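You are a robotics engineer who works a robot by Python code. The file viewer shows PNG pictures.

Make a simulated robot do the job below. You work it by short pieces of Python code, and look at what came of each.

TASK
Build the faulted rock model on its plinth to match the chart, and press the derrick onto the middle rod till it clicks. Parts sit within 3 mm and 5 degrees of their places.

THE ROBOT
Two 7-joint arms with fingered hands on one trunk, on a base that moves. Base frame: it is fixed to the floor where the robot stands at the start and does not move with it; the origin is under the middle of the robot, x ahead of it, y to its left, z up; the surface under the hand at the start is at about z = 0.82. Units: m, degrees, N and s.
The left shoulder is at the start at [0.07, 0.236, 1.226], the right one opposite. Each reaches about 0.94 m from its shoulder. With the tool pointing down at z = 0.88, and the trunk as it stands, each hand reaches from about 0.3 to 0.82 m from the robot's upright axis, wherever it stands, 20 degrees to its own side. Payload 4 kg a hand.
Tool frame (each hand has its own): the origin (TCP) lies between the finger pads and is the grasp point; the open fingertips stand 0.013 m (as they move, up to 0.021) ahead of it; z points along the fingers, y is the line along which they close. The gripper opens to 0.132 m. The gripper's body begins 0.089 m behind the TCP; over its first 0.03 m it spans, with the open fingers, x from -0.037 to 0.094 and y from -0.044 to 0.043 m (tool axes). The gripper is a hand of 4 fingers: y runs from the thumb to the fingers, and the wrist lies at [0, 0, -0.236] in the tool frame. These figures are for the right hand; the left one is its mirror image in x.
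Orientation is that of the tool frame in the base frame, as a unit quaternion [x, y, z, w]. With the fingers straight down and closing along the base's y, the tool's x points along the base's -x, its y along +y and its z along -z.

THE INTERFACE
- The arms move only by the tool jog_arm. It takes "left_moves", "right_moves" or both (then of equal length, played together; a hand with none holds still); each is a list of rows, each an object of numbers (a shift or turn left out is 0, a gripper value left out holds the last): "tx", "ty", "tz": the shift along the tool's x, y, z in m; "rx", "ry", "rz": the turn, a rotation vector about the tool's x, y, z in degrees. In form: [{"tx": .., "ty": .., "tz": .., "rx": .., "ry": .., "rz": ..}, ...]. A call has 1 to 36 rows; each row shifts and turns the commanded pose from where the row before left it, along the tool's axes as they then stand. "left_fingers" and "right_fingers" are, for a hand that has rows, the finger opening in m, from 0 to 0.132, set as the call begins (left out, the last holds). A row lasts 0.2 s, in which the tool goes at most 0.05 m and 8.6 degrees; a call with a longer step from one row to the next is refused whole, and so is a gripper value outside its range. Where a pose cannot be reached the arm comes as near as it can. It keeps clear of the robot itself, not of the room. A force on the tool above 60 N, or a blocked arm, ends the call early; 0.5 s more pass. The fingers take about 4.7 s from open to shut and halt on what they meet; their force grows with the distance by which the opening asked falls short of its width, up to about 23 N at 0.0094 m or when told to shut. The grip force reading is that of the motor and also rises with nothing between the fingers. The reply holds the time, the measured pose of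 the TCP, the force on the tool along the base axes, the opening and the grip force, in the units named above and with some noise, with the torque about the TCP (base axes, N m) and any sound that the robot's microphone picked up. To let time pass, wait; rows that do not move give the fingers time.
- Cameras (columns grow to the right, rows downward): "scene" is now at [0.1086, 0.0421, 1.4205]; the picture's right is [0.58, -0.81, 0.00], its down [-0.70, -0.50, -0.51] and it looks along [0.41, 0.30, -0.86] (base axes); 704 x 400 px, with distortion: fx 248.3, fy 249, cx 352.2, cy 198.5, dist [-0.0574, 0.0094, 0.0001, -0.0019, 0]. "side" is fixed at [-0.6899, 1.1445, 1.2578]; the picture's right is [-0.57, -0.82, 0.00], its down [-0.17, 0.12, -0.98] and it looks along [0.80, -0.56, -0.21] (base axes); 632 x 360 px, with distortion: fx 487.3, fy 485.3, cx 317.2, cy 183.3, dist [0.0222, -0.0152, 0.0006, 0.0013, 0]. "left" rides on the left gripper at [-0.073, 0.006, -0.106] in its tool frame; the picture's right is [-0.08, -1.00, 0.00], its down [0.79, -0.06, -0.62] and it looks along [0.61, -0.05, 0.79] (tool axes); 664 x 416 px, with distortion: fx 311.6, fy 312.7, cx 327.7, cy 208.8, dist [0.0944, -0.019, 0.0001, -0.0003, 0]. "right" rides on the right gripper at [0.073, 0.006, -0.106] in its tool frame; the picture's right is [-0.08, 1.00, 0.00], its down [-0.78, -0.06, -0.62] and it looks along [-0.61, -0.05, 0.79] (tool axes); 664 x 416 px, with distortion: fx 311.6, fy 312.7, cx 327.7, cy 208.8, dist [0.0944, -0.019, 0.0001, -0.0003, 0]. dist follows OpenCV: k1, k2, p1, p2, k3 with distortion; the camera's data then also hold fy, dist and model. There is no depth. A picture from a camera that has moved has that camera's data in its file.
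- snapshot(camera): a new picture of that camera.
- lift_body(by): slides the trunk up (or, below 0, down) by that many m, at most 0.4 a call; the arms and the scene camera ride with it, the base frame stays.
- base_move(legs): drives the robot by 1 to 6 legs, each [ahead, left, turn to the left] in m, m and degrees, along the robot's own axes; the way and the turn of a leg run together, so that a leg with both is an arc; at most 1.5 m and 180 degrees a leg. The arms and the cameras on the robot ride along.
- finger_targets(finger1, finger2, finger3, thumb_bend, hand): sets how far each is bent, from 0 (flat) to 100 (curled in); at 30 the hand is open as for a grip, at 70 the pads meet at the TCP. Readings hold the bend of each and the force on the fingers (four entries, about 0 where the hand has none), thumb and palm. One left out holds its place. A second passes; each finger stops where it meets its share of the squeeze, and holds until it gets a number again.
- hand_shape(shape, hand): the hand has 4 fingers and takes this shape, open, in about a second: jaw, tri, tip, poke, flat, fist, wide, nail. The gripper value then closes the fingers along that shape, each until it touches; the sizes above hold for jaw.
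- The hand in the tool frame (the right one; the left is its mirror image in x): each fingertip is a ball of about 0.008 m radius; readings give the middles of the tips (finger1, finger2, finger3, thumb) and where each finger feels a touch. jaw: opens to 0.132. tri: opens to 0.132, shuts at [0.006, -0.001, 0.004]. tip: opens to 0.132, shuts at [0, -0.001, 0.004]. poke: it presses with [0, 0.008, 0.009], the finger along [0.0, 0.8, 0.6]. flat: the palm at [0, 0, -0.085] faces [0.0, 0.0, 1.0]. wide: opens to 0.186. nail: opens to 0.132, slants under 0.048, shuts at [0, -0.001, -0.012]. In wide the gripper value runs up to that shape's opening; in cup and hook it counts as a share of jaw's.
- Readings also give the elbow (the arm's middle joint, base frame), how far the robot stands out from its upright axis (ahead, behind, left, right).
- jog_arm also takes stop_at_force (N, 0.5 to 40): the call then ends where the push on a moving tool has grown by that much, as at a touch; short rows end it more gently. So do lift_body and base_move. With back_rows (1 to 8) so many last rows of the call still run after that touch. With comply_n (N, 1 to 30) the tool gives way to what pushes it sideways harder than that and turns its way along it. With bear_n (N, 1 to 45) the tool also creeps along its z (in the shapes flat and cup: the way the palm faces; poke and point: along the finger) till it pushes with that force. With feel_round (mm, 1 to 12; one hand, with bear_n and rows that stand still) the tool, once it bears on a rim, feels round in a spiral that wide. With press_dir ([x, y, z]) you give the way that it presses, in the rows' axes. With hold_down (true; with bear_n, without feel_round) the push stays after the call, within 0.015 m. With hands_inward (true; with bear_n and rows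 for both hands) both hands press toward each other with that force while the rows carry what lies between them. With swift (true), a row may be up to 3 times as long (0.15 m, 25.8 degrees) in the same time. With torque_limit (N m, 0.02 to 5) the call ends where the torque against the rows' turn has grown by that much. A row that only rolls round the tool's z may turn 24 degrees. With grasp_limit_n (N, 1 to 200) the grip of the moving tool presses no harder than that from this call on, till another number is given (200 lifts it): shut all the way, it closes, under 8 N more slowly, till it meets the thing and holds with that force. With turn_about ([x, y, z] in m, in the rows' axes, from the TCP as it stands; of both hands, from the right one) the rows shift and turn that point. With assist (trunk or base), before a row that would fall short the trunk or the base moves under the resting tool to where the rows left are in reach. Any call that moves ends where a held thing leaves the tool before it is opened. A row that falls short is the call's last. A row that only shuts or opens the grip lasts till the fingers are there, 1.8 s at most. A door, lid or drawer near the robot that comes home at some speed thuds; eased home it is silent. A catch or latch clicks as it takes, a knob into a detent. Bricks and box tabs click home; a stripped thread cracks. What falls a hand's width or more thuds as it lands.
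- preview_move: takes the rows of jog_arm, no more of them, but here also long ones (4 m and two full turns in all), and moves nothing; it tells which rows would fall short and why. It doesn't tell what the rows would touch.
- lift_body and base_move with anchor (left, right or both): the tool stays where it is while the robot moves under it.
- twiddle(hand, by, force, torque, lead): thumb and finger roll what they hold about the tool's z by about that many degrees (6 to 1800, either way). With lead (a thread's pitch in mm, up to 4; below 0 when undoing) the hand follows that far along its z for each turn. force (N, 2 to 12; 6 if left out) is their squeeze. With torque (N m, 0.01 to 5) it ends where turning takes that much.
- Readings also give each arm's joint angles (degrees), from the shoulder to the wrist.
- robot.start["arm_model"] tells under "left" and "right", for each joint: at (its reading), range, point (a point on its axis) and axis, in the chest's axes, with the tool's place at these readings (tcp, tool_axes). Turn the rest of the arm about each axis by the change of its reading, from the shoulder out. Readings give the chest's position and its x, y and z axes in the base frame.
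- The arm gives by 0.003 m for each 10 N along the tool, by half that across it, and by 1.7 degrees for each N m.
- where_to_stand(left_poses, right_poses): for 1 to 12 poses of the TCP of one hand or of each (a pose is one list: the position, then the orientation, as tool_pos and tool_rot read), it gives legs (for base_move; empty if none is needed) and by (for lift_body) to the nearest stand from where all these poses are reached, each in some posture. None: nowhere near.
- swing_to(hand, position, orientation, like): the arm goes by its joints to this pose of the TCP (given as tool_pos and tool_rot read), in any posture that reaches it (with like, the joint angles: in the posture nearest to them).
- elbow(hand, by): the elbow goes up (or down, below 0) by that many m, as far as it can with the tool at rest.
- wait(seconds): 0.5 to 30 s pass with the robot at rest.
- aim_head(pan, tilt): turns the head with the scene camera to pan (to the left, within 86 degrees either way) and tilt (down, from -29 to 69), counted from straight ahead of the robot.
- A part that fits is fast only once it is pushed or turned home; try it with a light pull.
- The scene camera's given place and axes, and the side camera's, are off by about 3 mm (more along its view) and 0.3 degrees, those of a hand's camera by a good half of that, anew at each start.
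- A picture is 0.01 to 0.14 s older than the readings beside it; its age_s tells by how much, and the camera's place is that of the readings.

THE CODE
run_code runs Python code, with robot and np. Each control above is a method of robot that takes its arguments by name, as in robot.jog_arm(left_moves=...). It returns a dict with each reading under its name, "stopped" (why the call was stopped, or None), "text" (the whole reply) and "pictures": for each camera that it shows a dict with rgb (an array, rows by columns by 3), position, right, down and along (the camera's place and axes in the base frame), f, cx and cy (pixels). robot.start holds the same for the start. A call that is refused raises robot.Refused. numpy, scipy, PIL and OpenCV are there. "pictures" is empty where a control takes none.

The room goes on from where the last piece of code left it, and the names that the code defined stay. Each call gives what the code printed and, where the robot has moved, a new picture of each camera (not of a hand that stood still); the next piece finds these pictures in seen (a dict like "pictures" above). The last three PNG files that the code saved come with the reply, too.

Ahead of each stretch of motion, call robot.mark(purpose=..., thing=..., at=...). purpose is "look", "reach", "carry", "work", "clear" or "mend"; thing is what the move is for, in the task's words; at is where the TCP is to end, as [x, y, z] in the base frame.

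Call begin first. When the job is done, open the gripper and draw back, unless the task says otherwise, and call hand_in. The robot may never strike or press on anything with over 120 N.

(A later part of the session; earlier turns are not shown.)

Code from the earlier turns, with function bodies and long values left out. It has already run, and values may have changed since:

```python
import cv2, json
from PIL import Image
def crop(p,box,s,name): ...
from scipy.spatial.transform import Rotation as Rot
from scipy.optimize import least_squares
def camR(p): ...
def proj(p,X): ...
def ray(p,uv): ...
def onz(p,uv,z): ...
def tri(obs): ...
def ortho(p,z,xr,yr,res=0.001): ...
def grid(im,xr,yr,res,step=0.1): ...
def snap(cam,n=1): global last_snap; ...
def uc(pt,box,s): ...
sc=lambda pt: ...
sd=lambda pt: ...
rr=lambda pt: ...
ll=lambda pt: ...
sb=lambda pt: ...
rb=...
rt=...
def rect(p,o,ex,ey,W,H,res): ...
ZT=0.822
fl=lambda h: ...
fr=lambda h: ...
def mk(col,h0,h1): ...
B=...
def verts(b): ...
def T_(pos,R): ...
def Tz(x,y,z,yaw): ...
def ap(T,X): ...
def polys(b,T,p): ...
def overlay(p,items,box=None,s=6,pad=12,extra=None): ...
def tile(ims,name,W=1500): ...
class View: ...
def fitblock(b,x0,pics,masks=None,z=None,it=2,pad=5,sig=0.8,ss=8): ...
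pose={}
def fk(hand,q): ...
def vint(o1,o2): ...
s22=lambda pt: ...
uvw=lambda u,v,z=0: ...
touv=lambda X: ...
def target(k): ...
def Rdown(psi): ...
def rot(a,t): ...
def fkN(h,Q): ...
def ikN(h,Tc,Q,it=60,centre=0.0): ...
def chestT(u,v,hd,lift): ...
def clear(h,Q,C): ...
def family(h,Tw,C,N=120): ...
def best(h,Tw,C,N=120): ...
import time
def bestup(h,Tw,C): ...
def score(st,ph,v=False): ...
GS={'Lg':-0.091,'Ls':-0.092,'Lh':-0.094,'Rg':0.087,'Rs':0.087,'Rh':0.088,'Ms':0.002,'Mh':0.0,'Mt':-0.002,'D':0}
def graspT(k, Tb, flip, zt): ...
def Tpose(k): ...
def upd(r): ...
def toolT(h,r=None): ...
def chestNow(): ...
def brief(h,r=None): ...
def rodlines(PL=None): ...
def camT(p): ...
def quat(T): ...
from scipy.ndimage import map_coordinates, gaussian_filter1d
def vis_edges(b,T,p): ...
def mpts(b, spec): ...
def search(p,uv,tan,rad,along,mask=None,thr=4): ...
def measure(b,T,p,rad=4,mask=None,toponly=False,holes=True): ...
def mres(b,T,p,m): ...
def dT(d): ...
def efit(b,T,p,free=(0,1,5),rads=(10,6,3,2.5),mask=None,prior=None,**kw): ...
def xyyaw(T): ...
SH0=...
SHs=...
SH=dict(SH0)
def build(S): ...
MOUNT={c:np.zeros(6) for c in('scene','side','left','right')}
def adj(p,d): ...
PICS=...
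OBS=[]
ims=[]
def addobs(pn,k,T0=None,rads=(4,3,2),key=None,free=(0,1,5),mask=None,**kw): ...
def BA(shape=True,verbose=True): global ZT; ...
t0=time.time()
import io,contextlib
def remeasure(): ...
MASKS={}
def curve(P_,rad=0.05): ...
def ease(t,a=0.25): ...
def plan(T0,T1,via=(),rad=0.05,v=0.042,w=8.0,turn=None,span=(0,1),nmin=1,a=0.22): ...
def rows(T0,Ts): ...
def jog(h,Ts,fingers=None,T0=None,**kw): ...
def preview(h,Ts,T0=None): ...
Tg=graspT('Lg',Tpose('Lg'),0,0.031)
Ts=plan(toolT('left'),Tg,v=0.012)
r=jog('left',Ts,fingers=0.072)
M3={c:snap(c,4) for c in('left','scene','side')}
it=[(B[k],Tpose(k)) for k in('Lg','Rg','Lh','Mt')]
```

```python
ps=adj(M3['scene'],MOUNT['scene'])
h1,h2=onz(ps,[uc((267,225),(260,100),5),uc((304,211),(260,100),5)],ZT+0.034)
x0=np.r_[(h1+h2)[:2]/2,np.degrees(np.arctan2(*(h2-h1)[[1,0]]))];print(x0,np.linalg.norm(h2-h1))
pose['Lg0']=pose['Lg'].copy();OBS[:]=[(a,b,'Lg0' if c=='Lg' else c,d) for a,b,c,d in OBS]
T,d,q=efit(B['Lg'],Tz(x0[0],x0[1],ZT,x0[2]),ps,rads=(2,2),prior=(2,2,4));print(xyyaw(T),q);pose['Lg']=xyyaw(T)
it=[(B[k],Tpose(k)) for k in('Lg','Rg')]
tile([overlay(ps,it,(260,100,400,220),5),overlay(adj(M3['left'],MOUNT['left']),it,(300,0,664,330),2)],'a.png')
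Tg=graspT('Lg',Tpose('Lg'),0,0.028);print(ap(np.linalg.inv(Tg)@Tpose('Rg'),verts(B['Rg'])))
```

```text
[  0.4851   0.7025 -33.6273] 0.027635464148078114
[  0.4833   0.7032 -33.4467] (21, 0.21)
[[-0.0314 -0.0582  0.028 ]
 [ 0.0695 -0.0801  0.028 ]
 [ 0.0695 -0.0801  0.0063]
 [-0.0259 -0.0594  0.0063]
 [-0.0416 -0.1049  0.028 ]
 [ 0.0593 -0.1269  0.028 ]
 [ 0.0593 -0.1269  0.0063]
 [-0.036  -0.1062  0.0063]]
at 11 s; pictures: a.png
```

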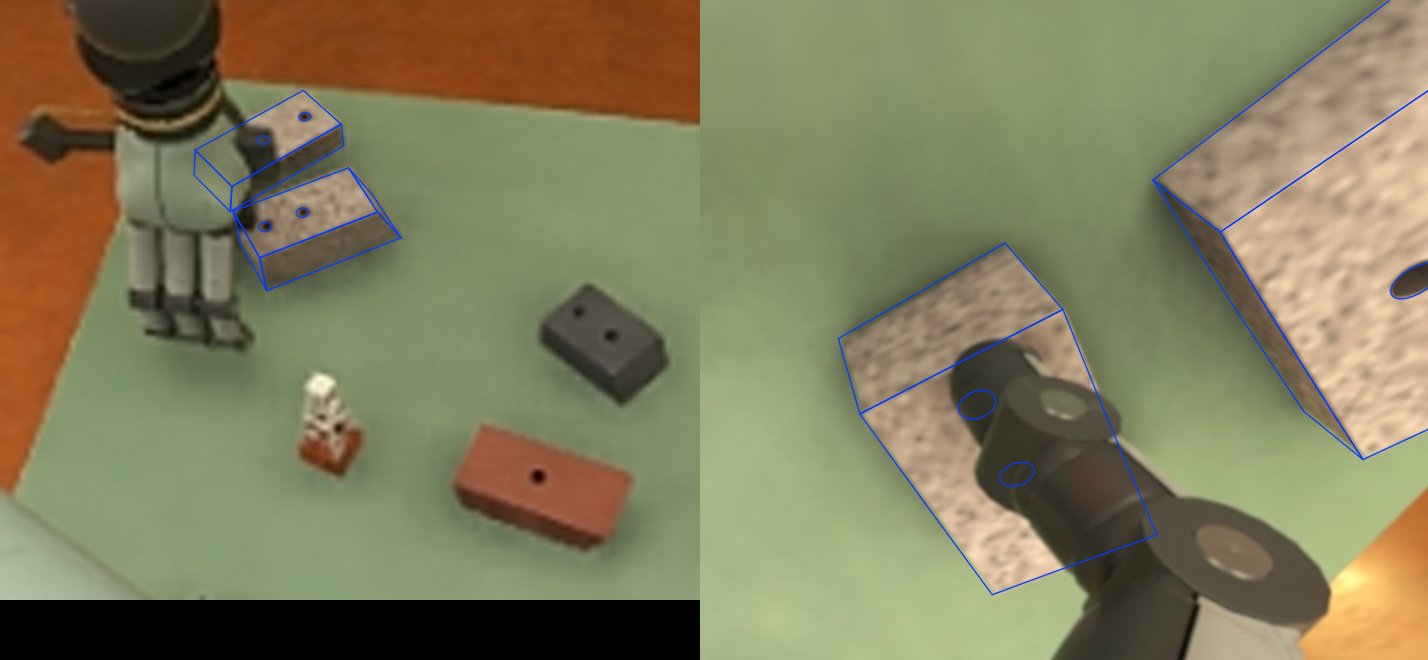

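```python
def graspT(k,Tb,flip,zt,yo=0.0033):
    R=Tb[:3,:3]@Rdown(-90+180*flip)
    return T_(ap(Tb,[GS[k]-B[k]['s0'],0,zt])[0]+R[:,1]*yo,R)
Tc=Ts[-1]
Tg=graspT('Lg',Tpose('Lg'),0,0.066)
Ts=plan(Tc,Tg,via=[Tc[:3,3]+[0,0,0.05]],rad=0.025,v=0.025,span=(0.25,1))
robot.mark(purpose='mend',thing='left granite block',at=Tg[:3,3].tolist())
r=jog('left',Ts,fingers=0.064,T0=Tc);print(r['left_fingertips'])
def hsnap(h,n=3): 
    p=snap(h,n);return p,adj(p,MOUNT[h])
L3,p=hsnap('left')
T,d,q=efit(B['Lg'],Tpose('Lg'),p,prior=(8,8,8));print(d,q,efit(B['Lg'],T,p,free=(0,1,2,5),rads=(3,2))[1:])
Image.fromarray(overlay(p,[(B['Lg'],T),(B['Rg'],Tpose('Rg'))],(0,0,664,416),2)).save('a.png')
```

```text
t 13.2 stop None | tool_pos=[0.4902, 0.6945, 0.8843] contact_force=[0.3, 0.3, 0.2] ft_torque=[0.01, 0.02, 0.01] finger_gap=0.0636 finger forces=[0.0, 0.0, 0.1, 0.0, 0.0, 0.0] joint angles=[94.6, 61.8, -114.8, 82.6, -69.6, 4.5, -5.3] {}
  err mm [1.7 0.1 1.8] deg [ 0.08 -0.14 -0.45] rows 8
[[-0.0231, 0.0403, 0.0044], [-0.0006, 0.0395, 0.0053], [0.0227, 0.0392, 0.0046], [-0.0005, -0.0418, 0.0039]]
[ 0.6194 -0.2761  0.      0.      0.      0.475 ] (107, 0.2) (array([ 0.0942,  0.0237, -0.2333,  0.    ,  0.    ,  0.0058]), (103, 0.2))
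at 13 s; pictures: scene, left, side, a.png
```

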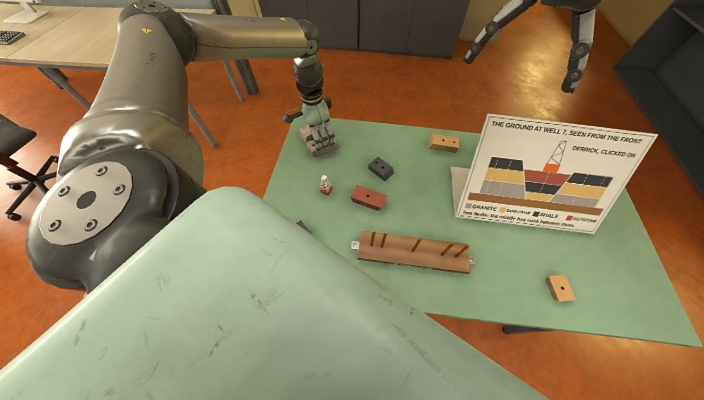

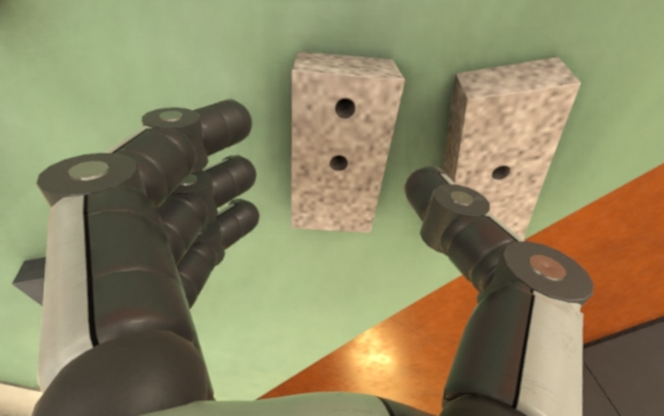

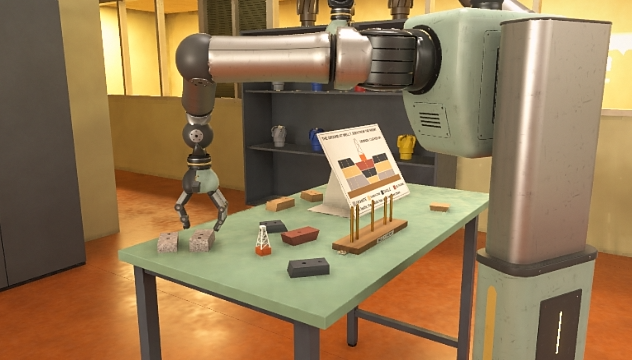

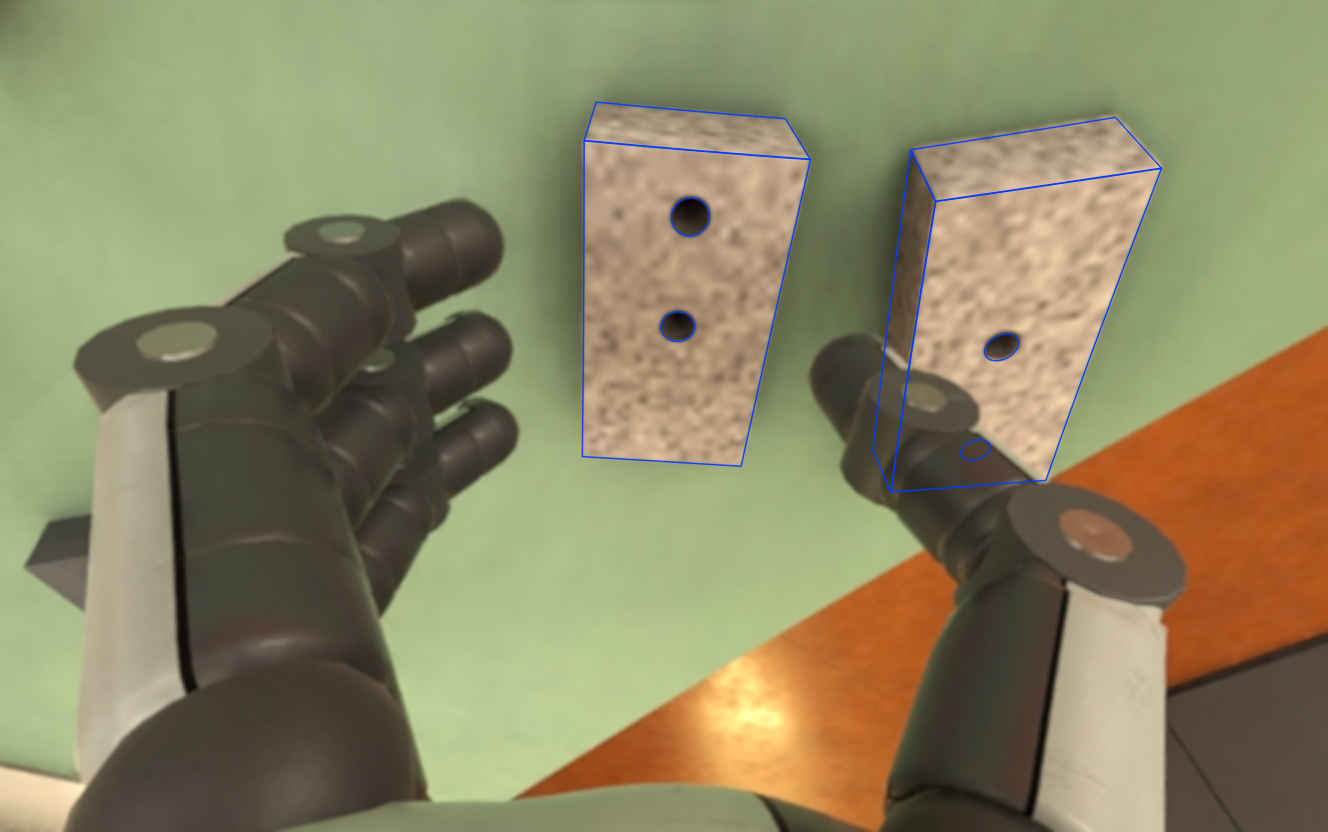

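```python
def _m(sg):
    R=np.array([[-0.0776,-0.997*sg,0],[0.7856*sg,-0.0612,-0.6157],[0.6139*sg,-0.0477,0.788]]).T;u,s,vt=np.linalg.svd(R)
    return T_([-0.073*sg,0.0057,-0.106],u@vt)
NOM={'left':_m(1),'right':_m(-1)}
def toolP(h,p): return camT(p)@np.linalg.inv(NOM[h])
def toolNow(h): return toolP(h,robot.snapshot(camera=h)['pictures'][h])
def diff(A,B_):
    E=np.linalg.inv(A)@B_;return np.r_[E[:3,3]*1000,np.degrees(Rot.from_matrix(E[:3,:3]).as_rotvec())].round(2)
print('cam-derived vs reading',diff(toolT('left'),toolNow('left')),'vs cmd',diff(Tg,toolNow('left')))
def graspT(k,Tb,flip,zt,yo=0.001):
    R=Tb[:3,:3]@Rdown(-90+180*flip)
    return T_(ap(Tb,[GS[k]-B[k]['s0'],0,zt])[0]+R[:,1]*yo,R)
pose['Lg']=xyyaw(T);PICS['l3']=('left',L3);addobs('l3','Lg');
Tg=graspT('Lg',Tpose('Lg'),0,0.028);T0=toolNow('left')
robot.mark(purpose='reach',thing='left granite block',at=Tg[:3,3].tolist())
r=jog('left',plan(T0,Tg,v=0.01),T0=T0,stop_at_force=5)
if not r['stopped']:
    r=upd(robot.jog_arm(left_moves=[{}],left_fingers=0.0,grasp_limit_n=15));brief('left');print(r['left_fingertips'],r.get('left_touch'),r['left_finger_force'])
L4,p=hsnap('left')
print('cam-derived vs reading',diff(toolT('left'),toolP('left',L4)),'vs cmd',diff(Tg,toolP('left',L4)))
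Image.fromarray(overlay(p,[(B['Lg'],Tpose('Lg')),(B['Rg'],Tpose('Rg'))],(0,0,664,416),2)).save('a.png')
```

```text
cam-derived vs reading [-1.2   1.89 -1.9   0.04  0.14 -0.03] vs cmd [ 0.5   2.06 -0.1   0.12 -0.01 -0.49]
l3 Lg [0. 0. 0.] (108, 0.19)
t 15.2 stop None | tool_pos=[0.4921, 0.6976, 0.8469] contact_force=[0.6, 0.0, -0.1] ft_torque=[0.01, -0.01, -0.03] finger_gap=0.0641 finger forces=[0.0, 0.0, 0.0, 0.0, 0.0, 0.0] joint angles=[90.7, 59.7, -117.0, 78.6, -63.9, 5.1, -6.5] {}
  err mm [ 0.9 -1.4  1.2] deg [ 0.11 -0.03  0.16] rows 5
t 16.8 stop None | tool_pos=[0.4919, 0.6975, 0.8465] contact_force=[-1.3, -0.5, 1.0] ft_torque=[0.0, 0.01, 0.01] finger_gap=0.0441 finger forces=[4.6, 4.6, 4.6, 0.0, 12.9, 0.1] joint angles=[90.6, 59.7, -117.0, 78.6, -63.9, 5.1, -6.6] {}
[[-0.0236, 0.0299, 0.0052], [-0.0002, 0.0301, 0.0049], [0.024, 0.03, 0.0048], [0.0, -0.0311, 0.0023]] [[-0.0227, 0.0238, 0.0049], [-0.0005, 0.0238, 0.0049], [0.0223, 0.0236, 0.0048], [-0.0006, -0.0238, 0.003]] 14.9
cam-derived vs reading [-0.   -1.48 -0.45  0.03  0.09 -0.05] vs cmd [ 0.83 -2.67  1.15  0.1  -0.05  0.11]
at 17 s; pictures: scene, left, side, a.png
```

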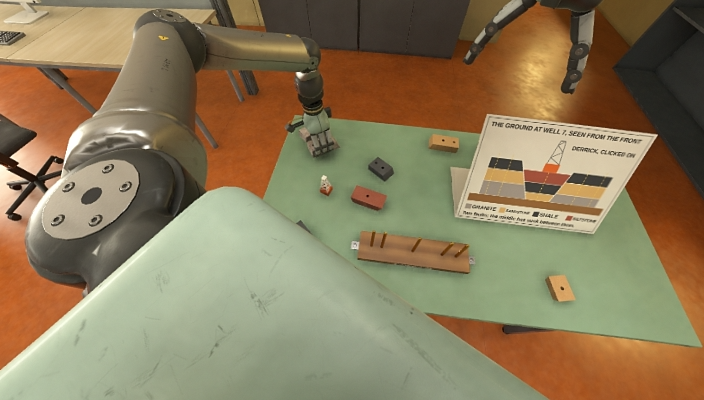

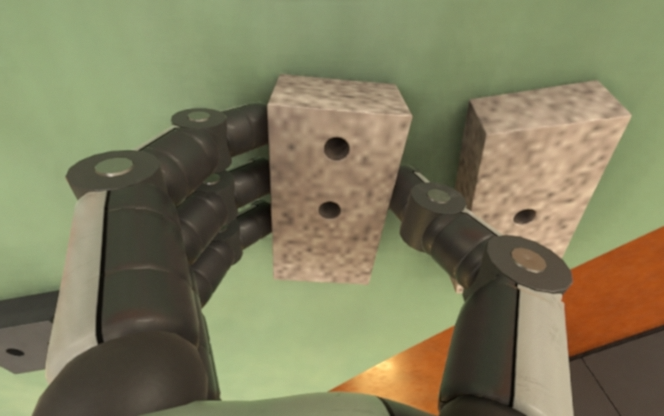

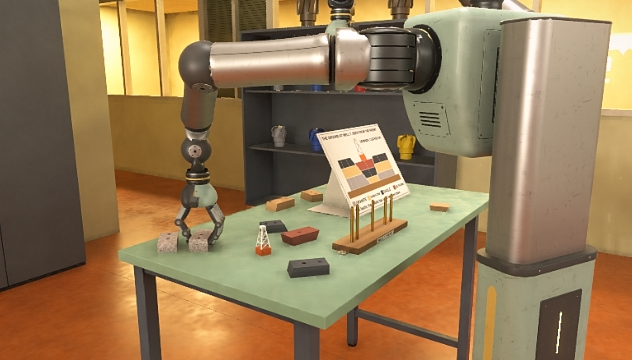

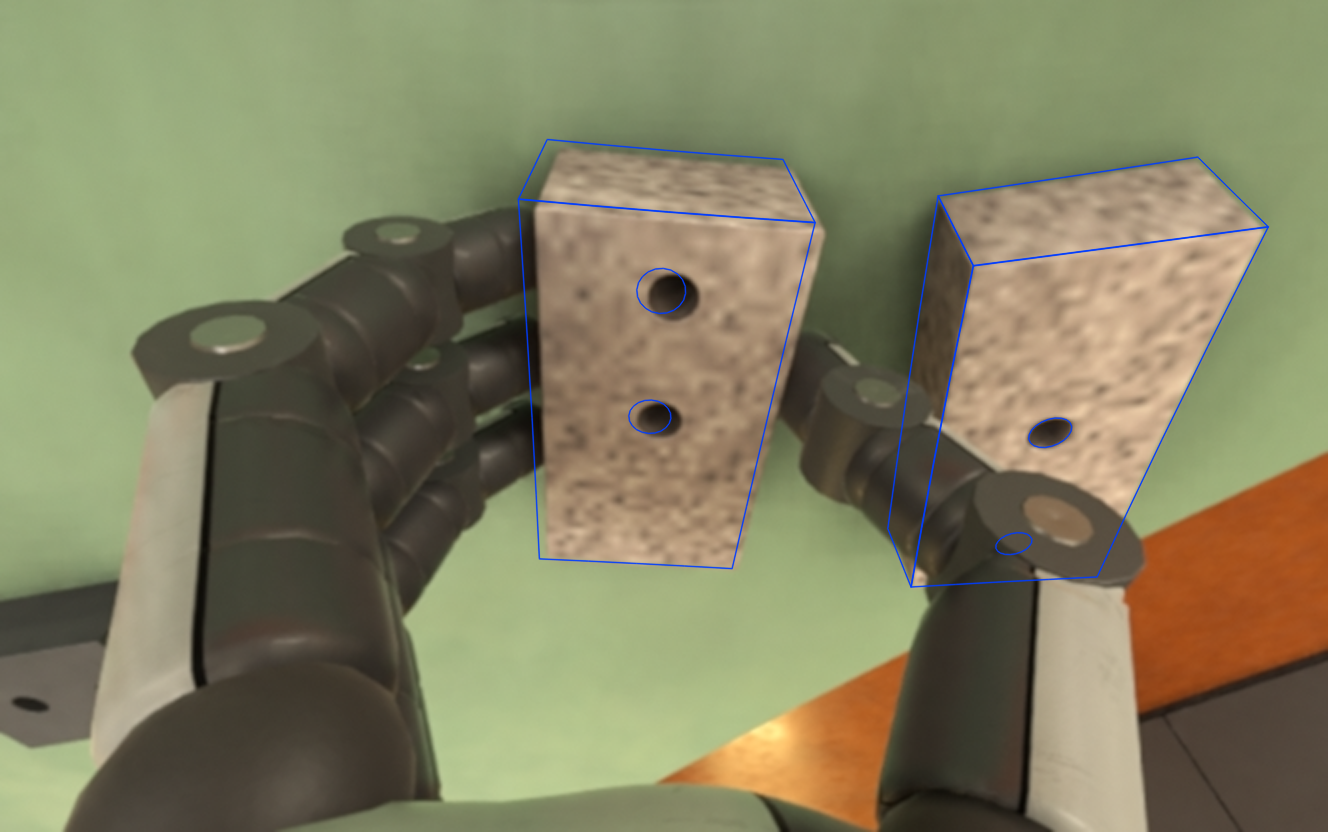

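```python
for i in range(6):
    print(diff(Tg,toolNow('left')));time.sleep(0.15)
print('seen',diff(Tg,toolP('left',seen['left'])))
L4,p=hsnap('left')
def inhand(h,k,Tb,n=3,show=True,rads=(9,6,3,2.5),prior=(4,4,3,3,3,3)):
    raw,p=hsnap(h,n);Tt=toolP(h,raw)
    T,d,q=efit(B[k],Tt@Tb,p,free=range(6),rads=rads,prior=prior)
    H=np.linalg.inv(Tt)@T;print('in hand',k,'shift',d.round(2),q,'pos',(H[:3,3]*1000).round(1),'world',T[:3,3],'rpy',Rot.from_matrix(T[:3,:3]).as_euler('xyz',degrees=True).round(2))
    return H,Tt,raw,p
H,Tt,L4,p=inhand('left','Lg',np.linalg.inv(Tg)@Tpose('Lg'))
print(efit(B['Rg'],Tpose('Rg'),p,rads=(3,2))[1:])
Image.fromarray(overlay(p,[(B['Lg'],Tt@H)],s=4)).save('a.png')
# rods again with the refined mounts
aj=lambda c,o:(adj(o[0],MOUNT[c]),o[1])
RB=np.array([tri([aj('left',ll(a)),aj('side',sd(b)),aj('scene',sb(c))])[0] for a,b,c in rb+rt]);print(RB)
```

```text
[ 0.83 -2.67  1.15  0.1  -0.05  0.11]
[ 0.83 -2.67  1.15  0.1  -0.05  0.11]
[ 0.83 -2.67  1.15  0.1  -0.05  0.11]
[ 0.83 -2.67  1.15  0.1  -0.05  0.11]
[ 0.83 -2.67  1.15  0.1  -0.05  0.11]
[ 0.83 -2.67  1.15  0.1  -0.05  0.11]
seen [ 0.83 -2.67  1.15  0.1  -0.05  0.11]
in hand Lg shift [ 0.88 -0.5   0.03  0.01  0.2  -0.36] (117, 0.24) pos [-8.  -0.5 28. ] world [0.4863 0.7036 0.819 ] rpy [  0.11   0.25 -33.44]
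(array([ 0.5805, -0.2353,  0.    ,  0.    ,  0.    , -0.2427]), (98, 0.35))
[[0.2587 0.3781 0.8372]
 [0.2683 0.3515 0.8379]
 [0.2989 0.2718 0.8371]
 [0.3268 0.1978 0.8367]
 [0.3409 0.1624 0.8368]
 [0.2584 0.3775 0.9349]
 [0.2685 0.3516 0.9348]
 [0.299  0.2728 0.9279]
 [0.3271 0.1992 0.9218]
 [0.341  0.1638 0.9223]]
at 17 s; pictures: a.png
```

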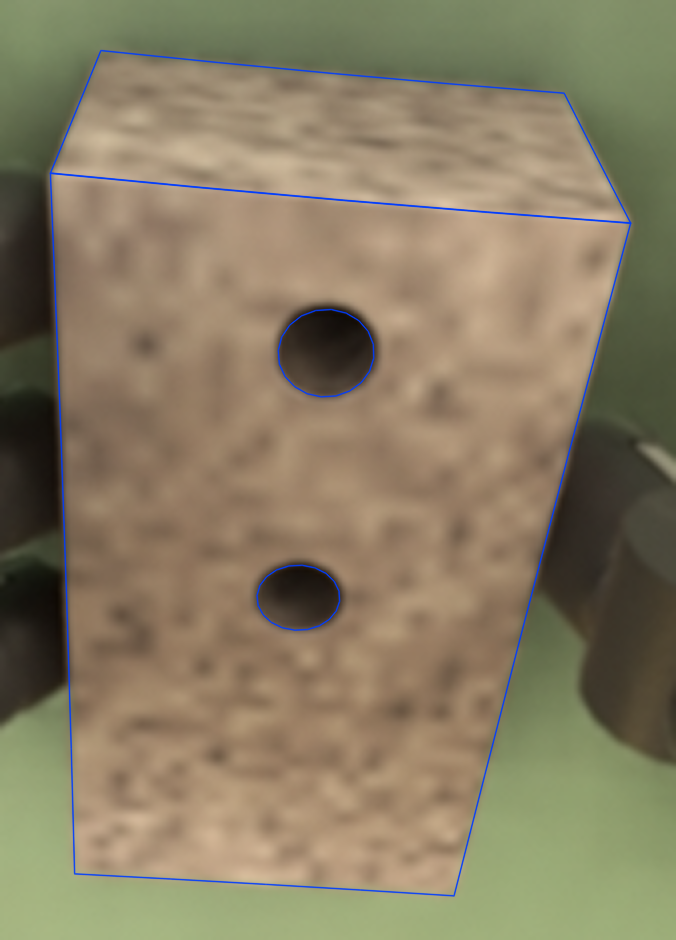

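```python
ZP=0.838;PL=np.array([0.2989,0.2718,-69.15]);RODS=[SH['r0']/1000,SH['r1']/1000,0,SH['r3']/1000,SH['r4']/1000]
CMD={'left':Tg@dT([0.85,-1.7,1.25,0.1,-0.05,0.12])}
Tpl=target('Lg')@np.linalg.inv(H)
ims=[]
for du,dv in((0.07,0.10),(0.05,0.14),(0.09,0.03),(0.065,0.0)):
    Tw=T_(uvw(du,dv,0.125),np.eye(3))@Tpl;Tcam=Tw@NOM['left']
    q=dict(L4,position=Tcam[:3,3],right=Tcam[:3,0],down=Tcam[:3,1],along=Tcam[:3,2])
    ims.append(overlay(q,[],(0,0,664,416),1,extra=rodlines()))
tile(ims,'a.png');print(touv(Tg[:3,3]),touv(Tpl[:3,3]))
```

```text
[0.7069 0.4761] [0.3758 0.2393]
at 17 s; pictures: a.png
```

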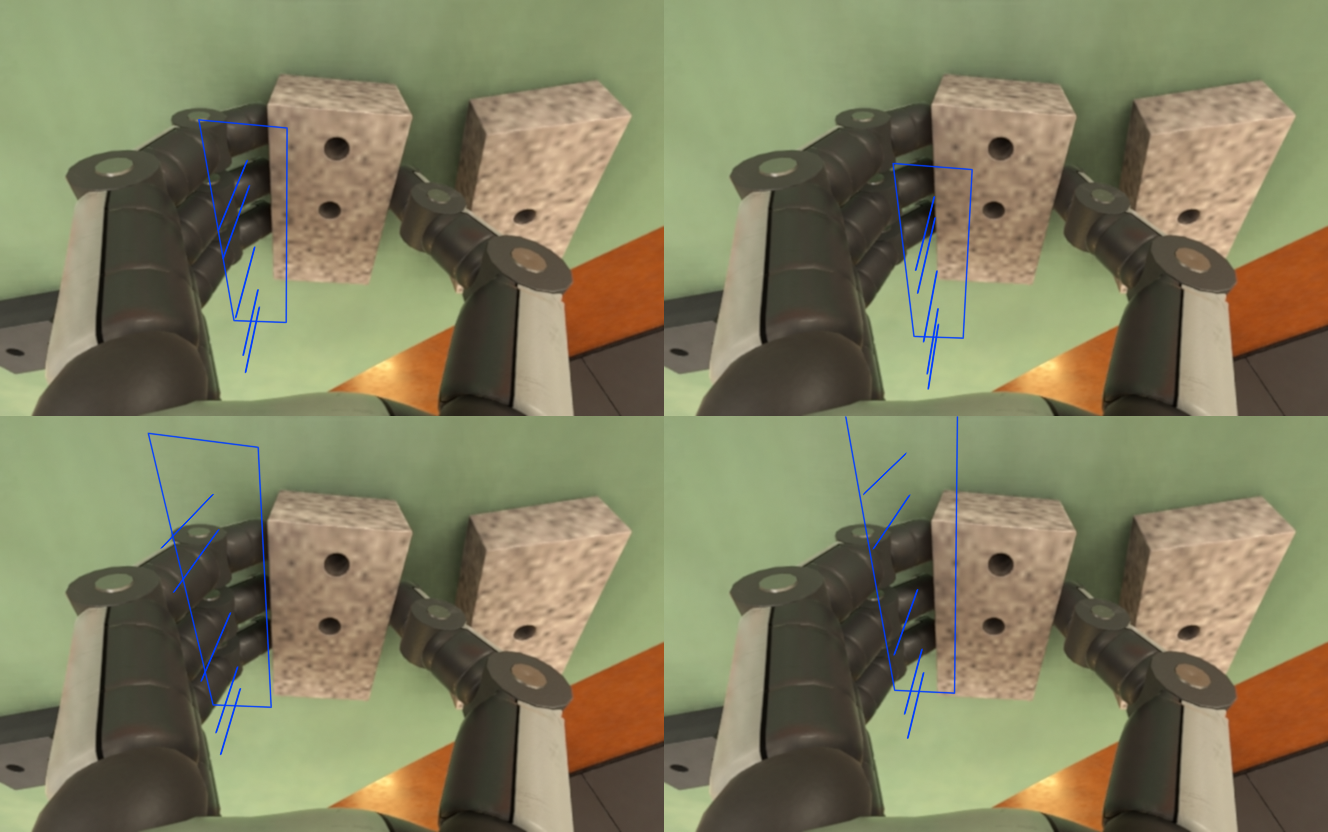

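```python
def up(T,dz,du=0,dv=0): return T_(uvw(du,dv,dz),np.eye(3))@T
def move(h,Ts,fingers=None,gain=0.3,**kw):
    r=jog(h,Ts,fingers,T0=CMD[h],**kw)
    if r['stopped'] or 'comply_n' in kw or 'bear_n' in kw: CMD[h]=toolT(h)
    else:
        CMD[h]=Ts[-1]
        if np.linalg.norm(r[h+'_contact_force'])<5:
            a,b=diff(Ts[-1],toolT(h)),diff(Ts[-1],toolNow(h));e=(a+b)/2;print('  cam err',b)
            CMD[h]=Ts[-1]@dT(e*(1 if np.abs(e[:3]).max()>2.5 else gain))
    return r
Tw=up(Tpl,0.15,0.035)
Ts=plan(CMD['left'],Tw,via=[CMD['left'][:3,3]+[0,0,0.12]],rad=0.08,span=(0.15,1))
pv=preview('left',Ts,CMD['left'])
if 'every row' in pv['text']:
    robot.mark(purpose='carry',thing='left granite block',at=Tpl[:3,3].tolist())
    r=move('left',Ts,gain=0.7)
    H,Tt,L5,p=inhand('left','Lg',H,n=5,rads=(5,3,2.5))
    Image.fromarray(overlay(p,[(B['Lg'],Tt@H)],(130,0,460,360),4,extra=rodlines())).save('a.png')
```

```text
every row is in reach
left fingertips at the last pose, as now bent (base frame): [[0.262, 0.382, 1.012], [0.27, 0.361, 1.013], [0.278, 0.339, 1.013], [0.327, 0.383, 1.015]]
t 20.4 stop None | tool_pos=[0.2998, 0.3726, 1.0166] contact_force=[-0.5, 0.1, -3.9] ft_torque=[0.07, 0.02, -0.01] finger_gap=0.0434 finger forces=[4.8, 4.8, 4.6, 0.0, 14.1, 0.0] joint angles=[114.8, 35.0, -110.1, 135.4, -71.9, 10.0, 36.0] {}
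  err mm [-1.9 -2.2 -0.6] deg [ 0.01 -0.2   0.43] rows 15
  cam err [-3.23 -2.52 -1.04 -0.   -0.02  0.34]
in hand Lg shift [-0.31  0.29 -0.16  0.24  1.02  0.01] (113, 0.18) pos [-8.3 -0.8 28.1] world [0.2974 0.3819 0.9889] rpy [  0.24   1.04 -69.47]
at 20 s; pictures: scene, left, side, a.png
```

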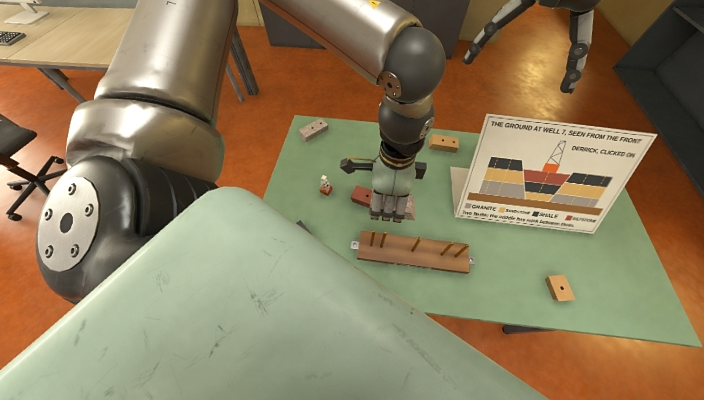

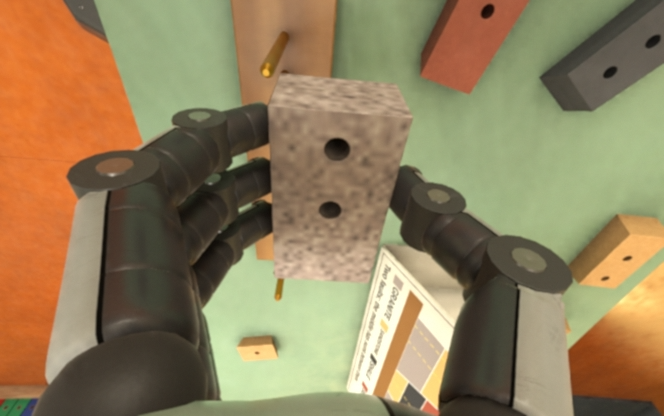

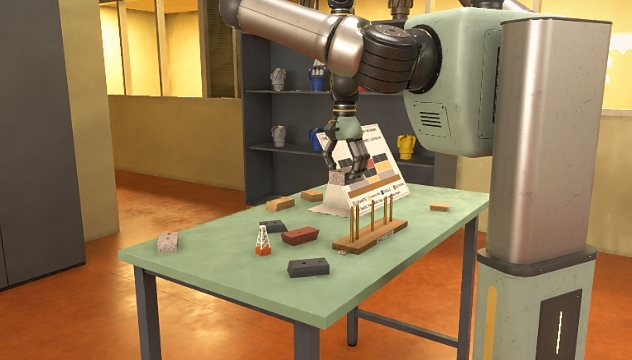

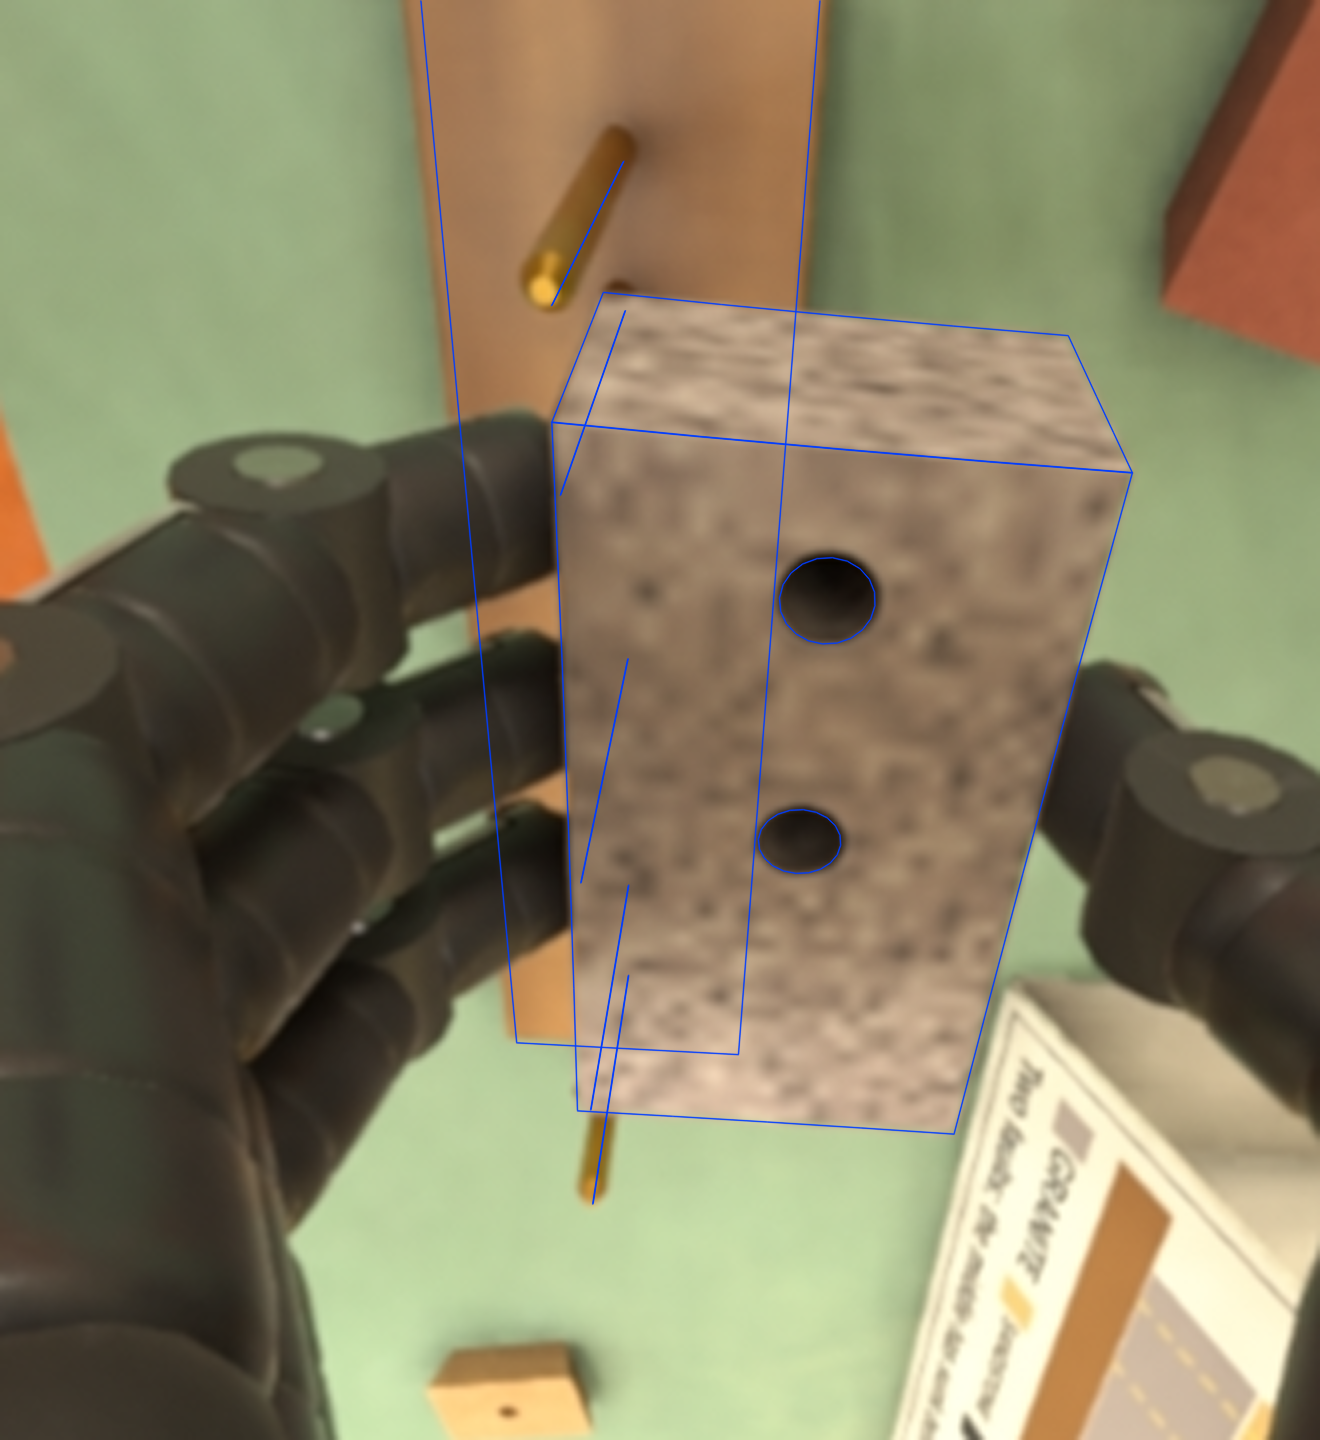

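```python
PICS['l5']=('left',L5);PICS['l4']=('left',L4);PICS['sc5']=('scene',snap('scene',5))
ims=[addobs('l5',k) for k in('Mt','Lh','Rs','Ms')]+[addobs('l4','Rg',rads=(2.5,2)),addobs('l3','Rg',rads=(2.5,2))]
BA()
def rodmeas(p,xy,z0,z1,r=0.0037,n=8,rad=5):
    # centre line points from the two outline edges
    X=np.c_[np.tile(xy,(n,1)),np.linspace(z0,z1,n)];uv=proj(p,X);tan=proj(p,X+[0,0,1e-3])-uv;tan/=np.linalg.norm(tan,axis=1,keepdims=True)
    d=np.r_[xy-p['position'][:2],0];side=np.cross(d,[0,0,1]);side/=np.linalg.norm(side);nn=np.c_[-tan[:,1],tan[:,0]]
    hw=np.abs(((proj(p,X+side*r)-uv)*nn).sum(1));im=p['rgb'].astype(np.float32);out=[]
    for k in range(n):
        ts=np.arange(-rad-hw[k]-3,rad+hw[k]+3,0.1);G=uv[k]+ts[:,None,None]*nn[k]+np.linspace(-1,1,3)[None,:,None]*tan[k]
        pr=cv2.remap(im,G[...,0].astype(np.float32),G[...,1].astype(np.float32),cv2.INTER_CUBIC).mean(1)
        c=pr[:,2]/(pr[:,0]+pr[:,1]+1);g=gaussian_filter1d(c,4,order=1)
        w=int(round(hw[k]*10));s=-g[:-2*w]+g[2*w:];i=np.argmax(s)
        lo=max(0,i-10);a=lo+np.argmin(g[lo:i+10]);b=i+2*w-10+np.argmax(g[i+2*w-10:i+2*w+10])
        out.append((*(uv[k]+nn[k]*(ts[a]+ts[b])/2),(ts[b]-ts[a])/2/hw[k]*r))
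    return np.array(out)
Tp=Tz(PL[0],PL[1],ZP,PL[2])
for pn,js in(('l0',range(5)),('l1',(0,1)),('l5',(0,)),('sc0',range(5)),('sc1',range(5)),('sc5',range(5)),('sd',range(5))):
    c,raw=PICS[pn];pp=adj(raw,MOUNT[c]);s=pn
    for j in js:
        xy=ap(Tp,[RODS[j],0,0])[0,:2];o=rodmeas(pp,xy,ZP+0.015,ZP+0.07,rad=5 if pn[0]=='l' else 1.5)
        d=ray(pp,o[:,:2]);nrm=np.c_[-d[:,1],d[:,0]];nrm/=np.linalg.norm(nrm,axis=1,keepdims=True);off=nrm@(pp['position'][:2]-xy)
        nl=Tp[:2,:2].T@nrm.mean(0);s+=' | %d n(%.2f,%.2f) %.1f r%.1f'%(j,*nl,np.median(off)*1000,np.median(o[:,2])*1000)
    print(s)
crop(L5,(245,20,305,90),14,'a.png');tile(ims,'b.png')
```

```text
l5 Mt [1.7 0.9 0.2] (51, 0.14)
l5 Lh [-1.7 -1.6 -0.3] (93, 0.08)
l5 Rs [-4.2 -2.4  0.3] (99, 0.25)
l5 Ms [2.5 4.3 0. ] (35, 0.24)
l4 Rg [ 0.6 -0.2 -0.2] (105, 0.16)
l3 Rg [-0.7  0.   0.1] (94, 0.14)
{'dep': 47.74, 'hr': 4.38, 'eL': -127.35, 'eR': 131.84, 'fL': -23.21, 'sL': 47.38, 'fR': 28.37, 'sR': 26.36, 'g': 0.42, 'r0': -113.54, 'r1': -85.64, 'r3': 78.3, 'r4': 116.0, 'hLg': 34.22, 'hRg': 21.64, 'hs': 27.87, 'hh': 23.21, 'hMs': 17.98, 'hMt': 25.43, 'ZT': 820.32} rms 0.436202119005837 sdZ 1.4387331037043156
scene [-0.28  0.13  2.63 -0.12 -0.28  0.16] [1.61 1.71 1.82 0.12 0.11 0.09]
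side [-0.41 -0.19 -1.07 -0.17  0.06  0.19] [2.66 2.42 3.06 0.12 0.13 0.14]
left [-0.13  0.49 -1.97 -0.07 -0.12 -0.14] [0.56 1.   1.14 0.06 0.07 0.07]
right [ 1.63  0.44  1.7  -0.01  0.06  0.14] [1.37 1.43 1.49 0.13 0.13 0.12]
l0 [-0.14  0.17  0.03 -0.05 -0.04 -0.02]
l1 [ 0.12 -0.1  -0.11  0.05  0.06  0.01]
l2 [ 0.1  -0.3   0.24  0.06 -0.01 -0.03]
l3 [ 0.24  0.3   0.44 -0.02 -0.02  0.02]
l4 [-0.27 -0.3  -0.64  0.02  0.03 -0.02]
l5 [-0.05  0.25  0.01 -0.06 -0.02  0.03]
r1 [ 0.05  0.01  0.03 -0.    0.01  0.02]
sc0 [-0.01  0.01 -0.02  0.   -0.    0.02]
sc1 [ 0.   -0.01  0.04 -0.01 -0.01 -0.01]
sd [-0.   -0.   -0.01 -0.01  0.    0.01]
{'Lg': [0.4843, 0.7028, -33.0942], 'Lg0': [0.4083, 0.7179, -71.8777], 'Lh': [0.5118, 0.4791, -105.8145], 'Ms': [0.3887, -0.1122, 31.7113], 'Mt': [0.388, 0.4591, -263.7645], 'Rg': [0.5686, 0.7611, -21.2798], 'Rh': [0.1854, 0.5519, -110.6826], 'Rs': [0.7213, 0.3115, -72.5394]}
l0 | 0 n(0.96,0.28) 1.7 r3.1 | 1 n(0.90,0.43) 1.5 r3.1 | 2 n(0.69,0.72) 0.9 r3.3 | 3 n(0.54,0.84) 1.8 r3.3 | 4 n(0.48,0.88) 1.9 r3.3
l1 | 0 n(0.59,0.81) -1.1 r3.3 | 1 n(0.55,0.83) -1.1 r3.3
l5 | 0 n(0.51,0.86) -1.9 r3.8
sc0 | 0 n(-0.70,-0.71) 1.7 r3.0 | 1 n(-0.74,-0.67) 1.8 r3.2 | 2 n(-0.87,-0.50) 2.6 r2.9 | 3 n(-0.96,-0.26) 2.1 r3.3 | 4 n(-0.99,-0.12) 1.2 r2.6
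sc1 | 0 n(-1.00,0.07) 1.2 r3.3 | 1 n(-0.98,0.18) 1.3 r2.8 | 2 n(-0.88,0.47) 1.4 r2.9 | 3 n(-0.76,0.65) 0.1 r2.9 | 4 n(-0.70,0.72) -0.4 r2.9
sc5 | 0 n(-1.00,0.05) 1.4 r3.3 | 1 n(-0.99,0.17) 1.7 r3.1 | 2 n(-0.89,0.46) 1.8 r3.1 | 3 n(-0.76,0.65) 0.2 r3.1 | 4 n(-0.70,0.71) 0.0 r3.0
sd | 0 n(-0.50,0.86) 0.7 r4.2 | 1 n(-0.49,0.87) -0.2 r3.5 | 2 n(-0.47,0.89) 0.5 r3.8 | 3 n(-0.44,0.90) -0.1 r4.0 | 4 n(-0.43,0.90) 0.3 r2.4
at 20 s; pictures: a.png, b.png
```

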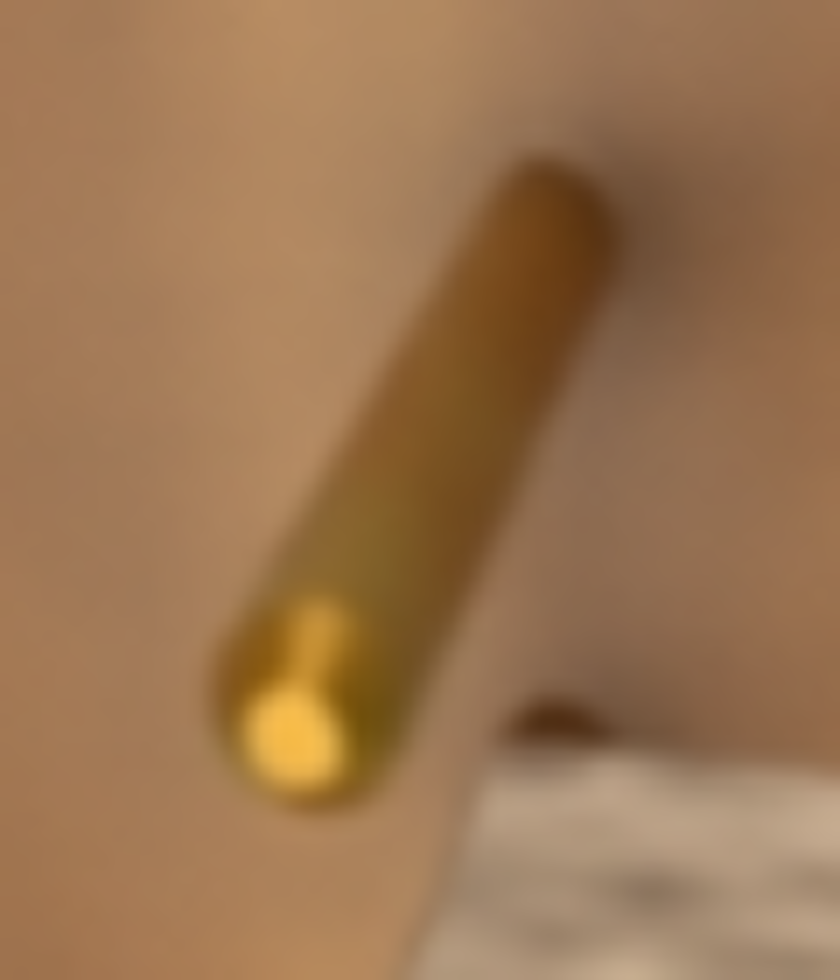

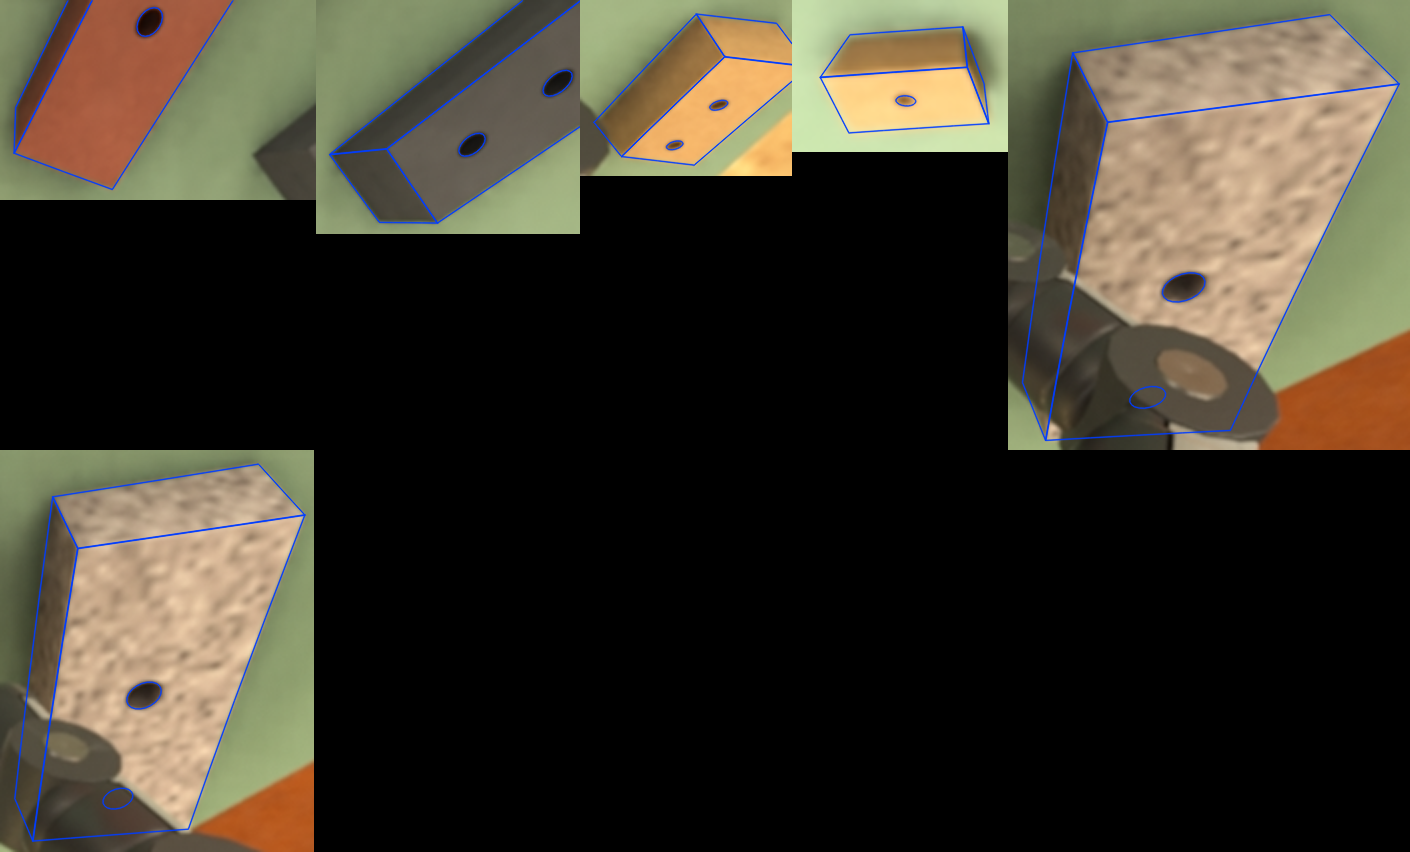

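```python
p=adj(L5,MOUNT['left']);Ti=np.linalg.inv(Tp)
for z in(0.837,0.839):print('base',z,ap(Ti,onz(p,uc((538,232),(245,20),14),z))*1000)
for z in(0.932,0.935,0.938):print('tip',z,ap(Ti,onz(p,uc((293,738),(245,20),14),z))*1000)
for z in(0.92,0.923,0.926):print('tip5',z,ap(Ti,onz(p,uc((592,1195),(130,0),4),z))*1000)
RB=np.array([tri([aj('left',ll(a)),aj('side',sd(b)),aj('scene',sb(c))])[0] for a,b,c in rb+rt]);print(ap(Ti,RB)*1000)
print(ap(Ti,tri([(p,uc((293,738),(245,20),14)),aj('side',sd((611,481)))])[0])*1000)
H,Tt,L5b,p=inhand('left','Lg',H,n=3,rads=(3,2.5))
```

```text
base 0.837 [[-116.0107   -1.7463   -1.    ]]
base 0.839 [[-116.3819   -1.5174    1.    ]]
tip 0.932 [[-114.7898   -1.2805   94.    ]]
tip 0.935 [[-115.6402   -0.7753   97.    ]]
tip 0.938 [[-116.4906   -0.27    100.    ]]
tip5 0.92 [[116.7422  -0.6592  82.    ]]
tip5 0.923 [[112.5476  -0.1927  85.    ]]
tip5 0.926 [[108.3529   0.2738  88.    ]]
[[-114.0911    0.3712   -0.5256]
 [ -85.7543   -0.1012    0.1979]
 [  -0.6038    0.0567   -0.5213]
 [  78.297    -0.2772   -0.9404]
 [ 116.3045    0.2677   -0.7764]
 [-113.4471   -0.1385   97.1774]
 [ -85.7682    0.0719   97.0396]
 [  -1.3869    0.4031   90.1835]
 [  77.2314    0.4466   84.113 ]
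 [ 115.0988    0.7983   84.6407]]
[[-115.6108   -0.8907   97.3645]]
in hand Lg shift [-0.11  0.25  0.29 -0.01 -0.18 -0.12] (113, 0.17) pos [-8.4 -1.  27.8] world [0.2976 0.3821 0.9892] rpy [  0.22   0.86 -69.6 ]
at 20 s; pictures: none, as the robot has not moved
```

```python
PL=xyyaw(Tp@Tz(-0.0019,-0.0006,0,0.15));RODS=[SH['r0']/1000,SH['r1']/1000,0,SH['r3']/1000,SH['r4']/1000]
Tpl=target('Lg')@np.linalg.inv(H)
Th=up(Tpl,0.097+0.006)
Ts=plan(CMD['left'],Th,via=[up(Th,0.025)[:3,3]],rad=0.025,v=0.014,a=0.35)
robot.mark(purpose='carry',thing='left granite block',at=Tpl[:3,3].tolist())
r=move('left',Ts,gain=0.6)
def blockerr(h,k,H):
    a=diff(target(k),toolT(h)@H);b=diff(target(k),toolNow(h)@H);print('block vs place: reading',a,'cam',b);return (a+b)/2
H,Tt,raw,p=inhand('left','Lg',H,rads=(4,2.5));blockerr('left','Lg',H)
Image.fromarray(overlay(p,[(B['Lg'],Tt@H)],(200,0,460,330),3,extra=rodlines())).save('a.png')
crop(snap('side',4),(315,160,405,260),8,'b.png')
```

```text
t 22.4 stop None | tool_pos=[0.2638, 0.3566, 0.9695] contact_force=[-0.4, 0.3, -4.5] ft_torque=[0.04, 0.03, -0.01] finger_gap=0.0434 finger forces=[4.8, 4.7, 4.6, 0.0, 14.2, 0.1] joint angles=[108.3, 30.5, -112.7, 139.2, -68.4, -0.1, 44.2] {}
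  err mm [ 1.9  0.9 -0.5] deg [-0.34  0.34 -0.55] rows 8
  cam err [ 1.18  3.41 -1.24 -0.28  0.36 -0.59]
in hand Lg shift [-0.11 -0.06  0.15 -0.1  -0.01  0.12] (116, 0.16) pos [-8.5 -1.  27.7] world [0.259  0.3639 0.9424] rpy [ -0.39  -0.37 -68.29]
block vs place: reading [  1.91  -1.23 103.62  -0.45  -0.35   0.67] cam [  1.24  -3.68 104.38  -0.39  -0.37   0.71]
at 22 s; pictures: scene, left, side, a.png, b.png
```

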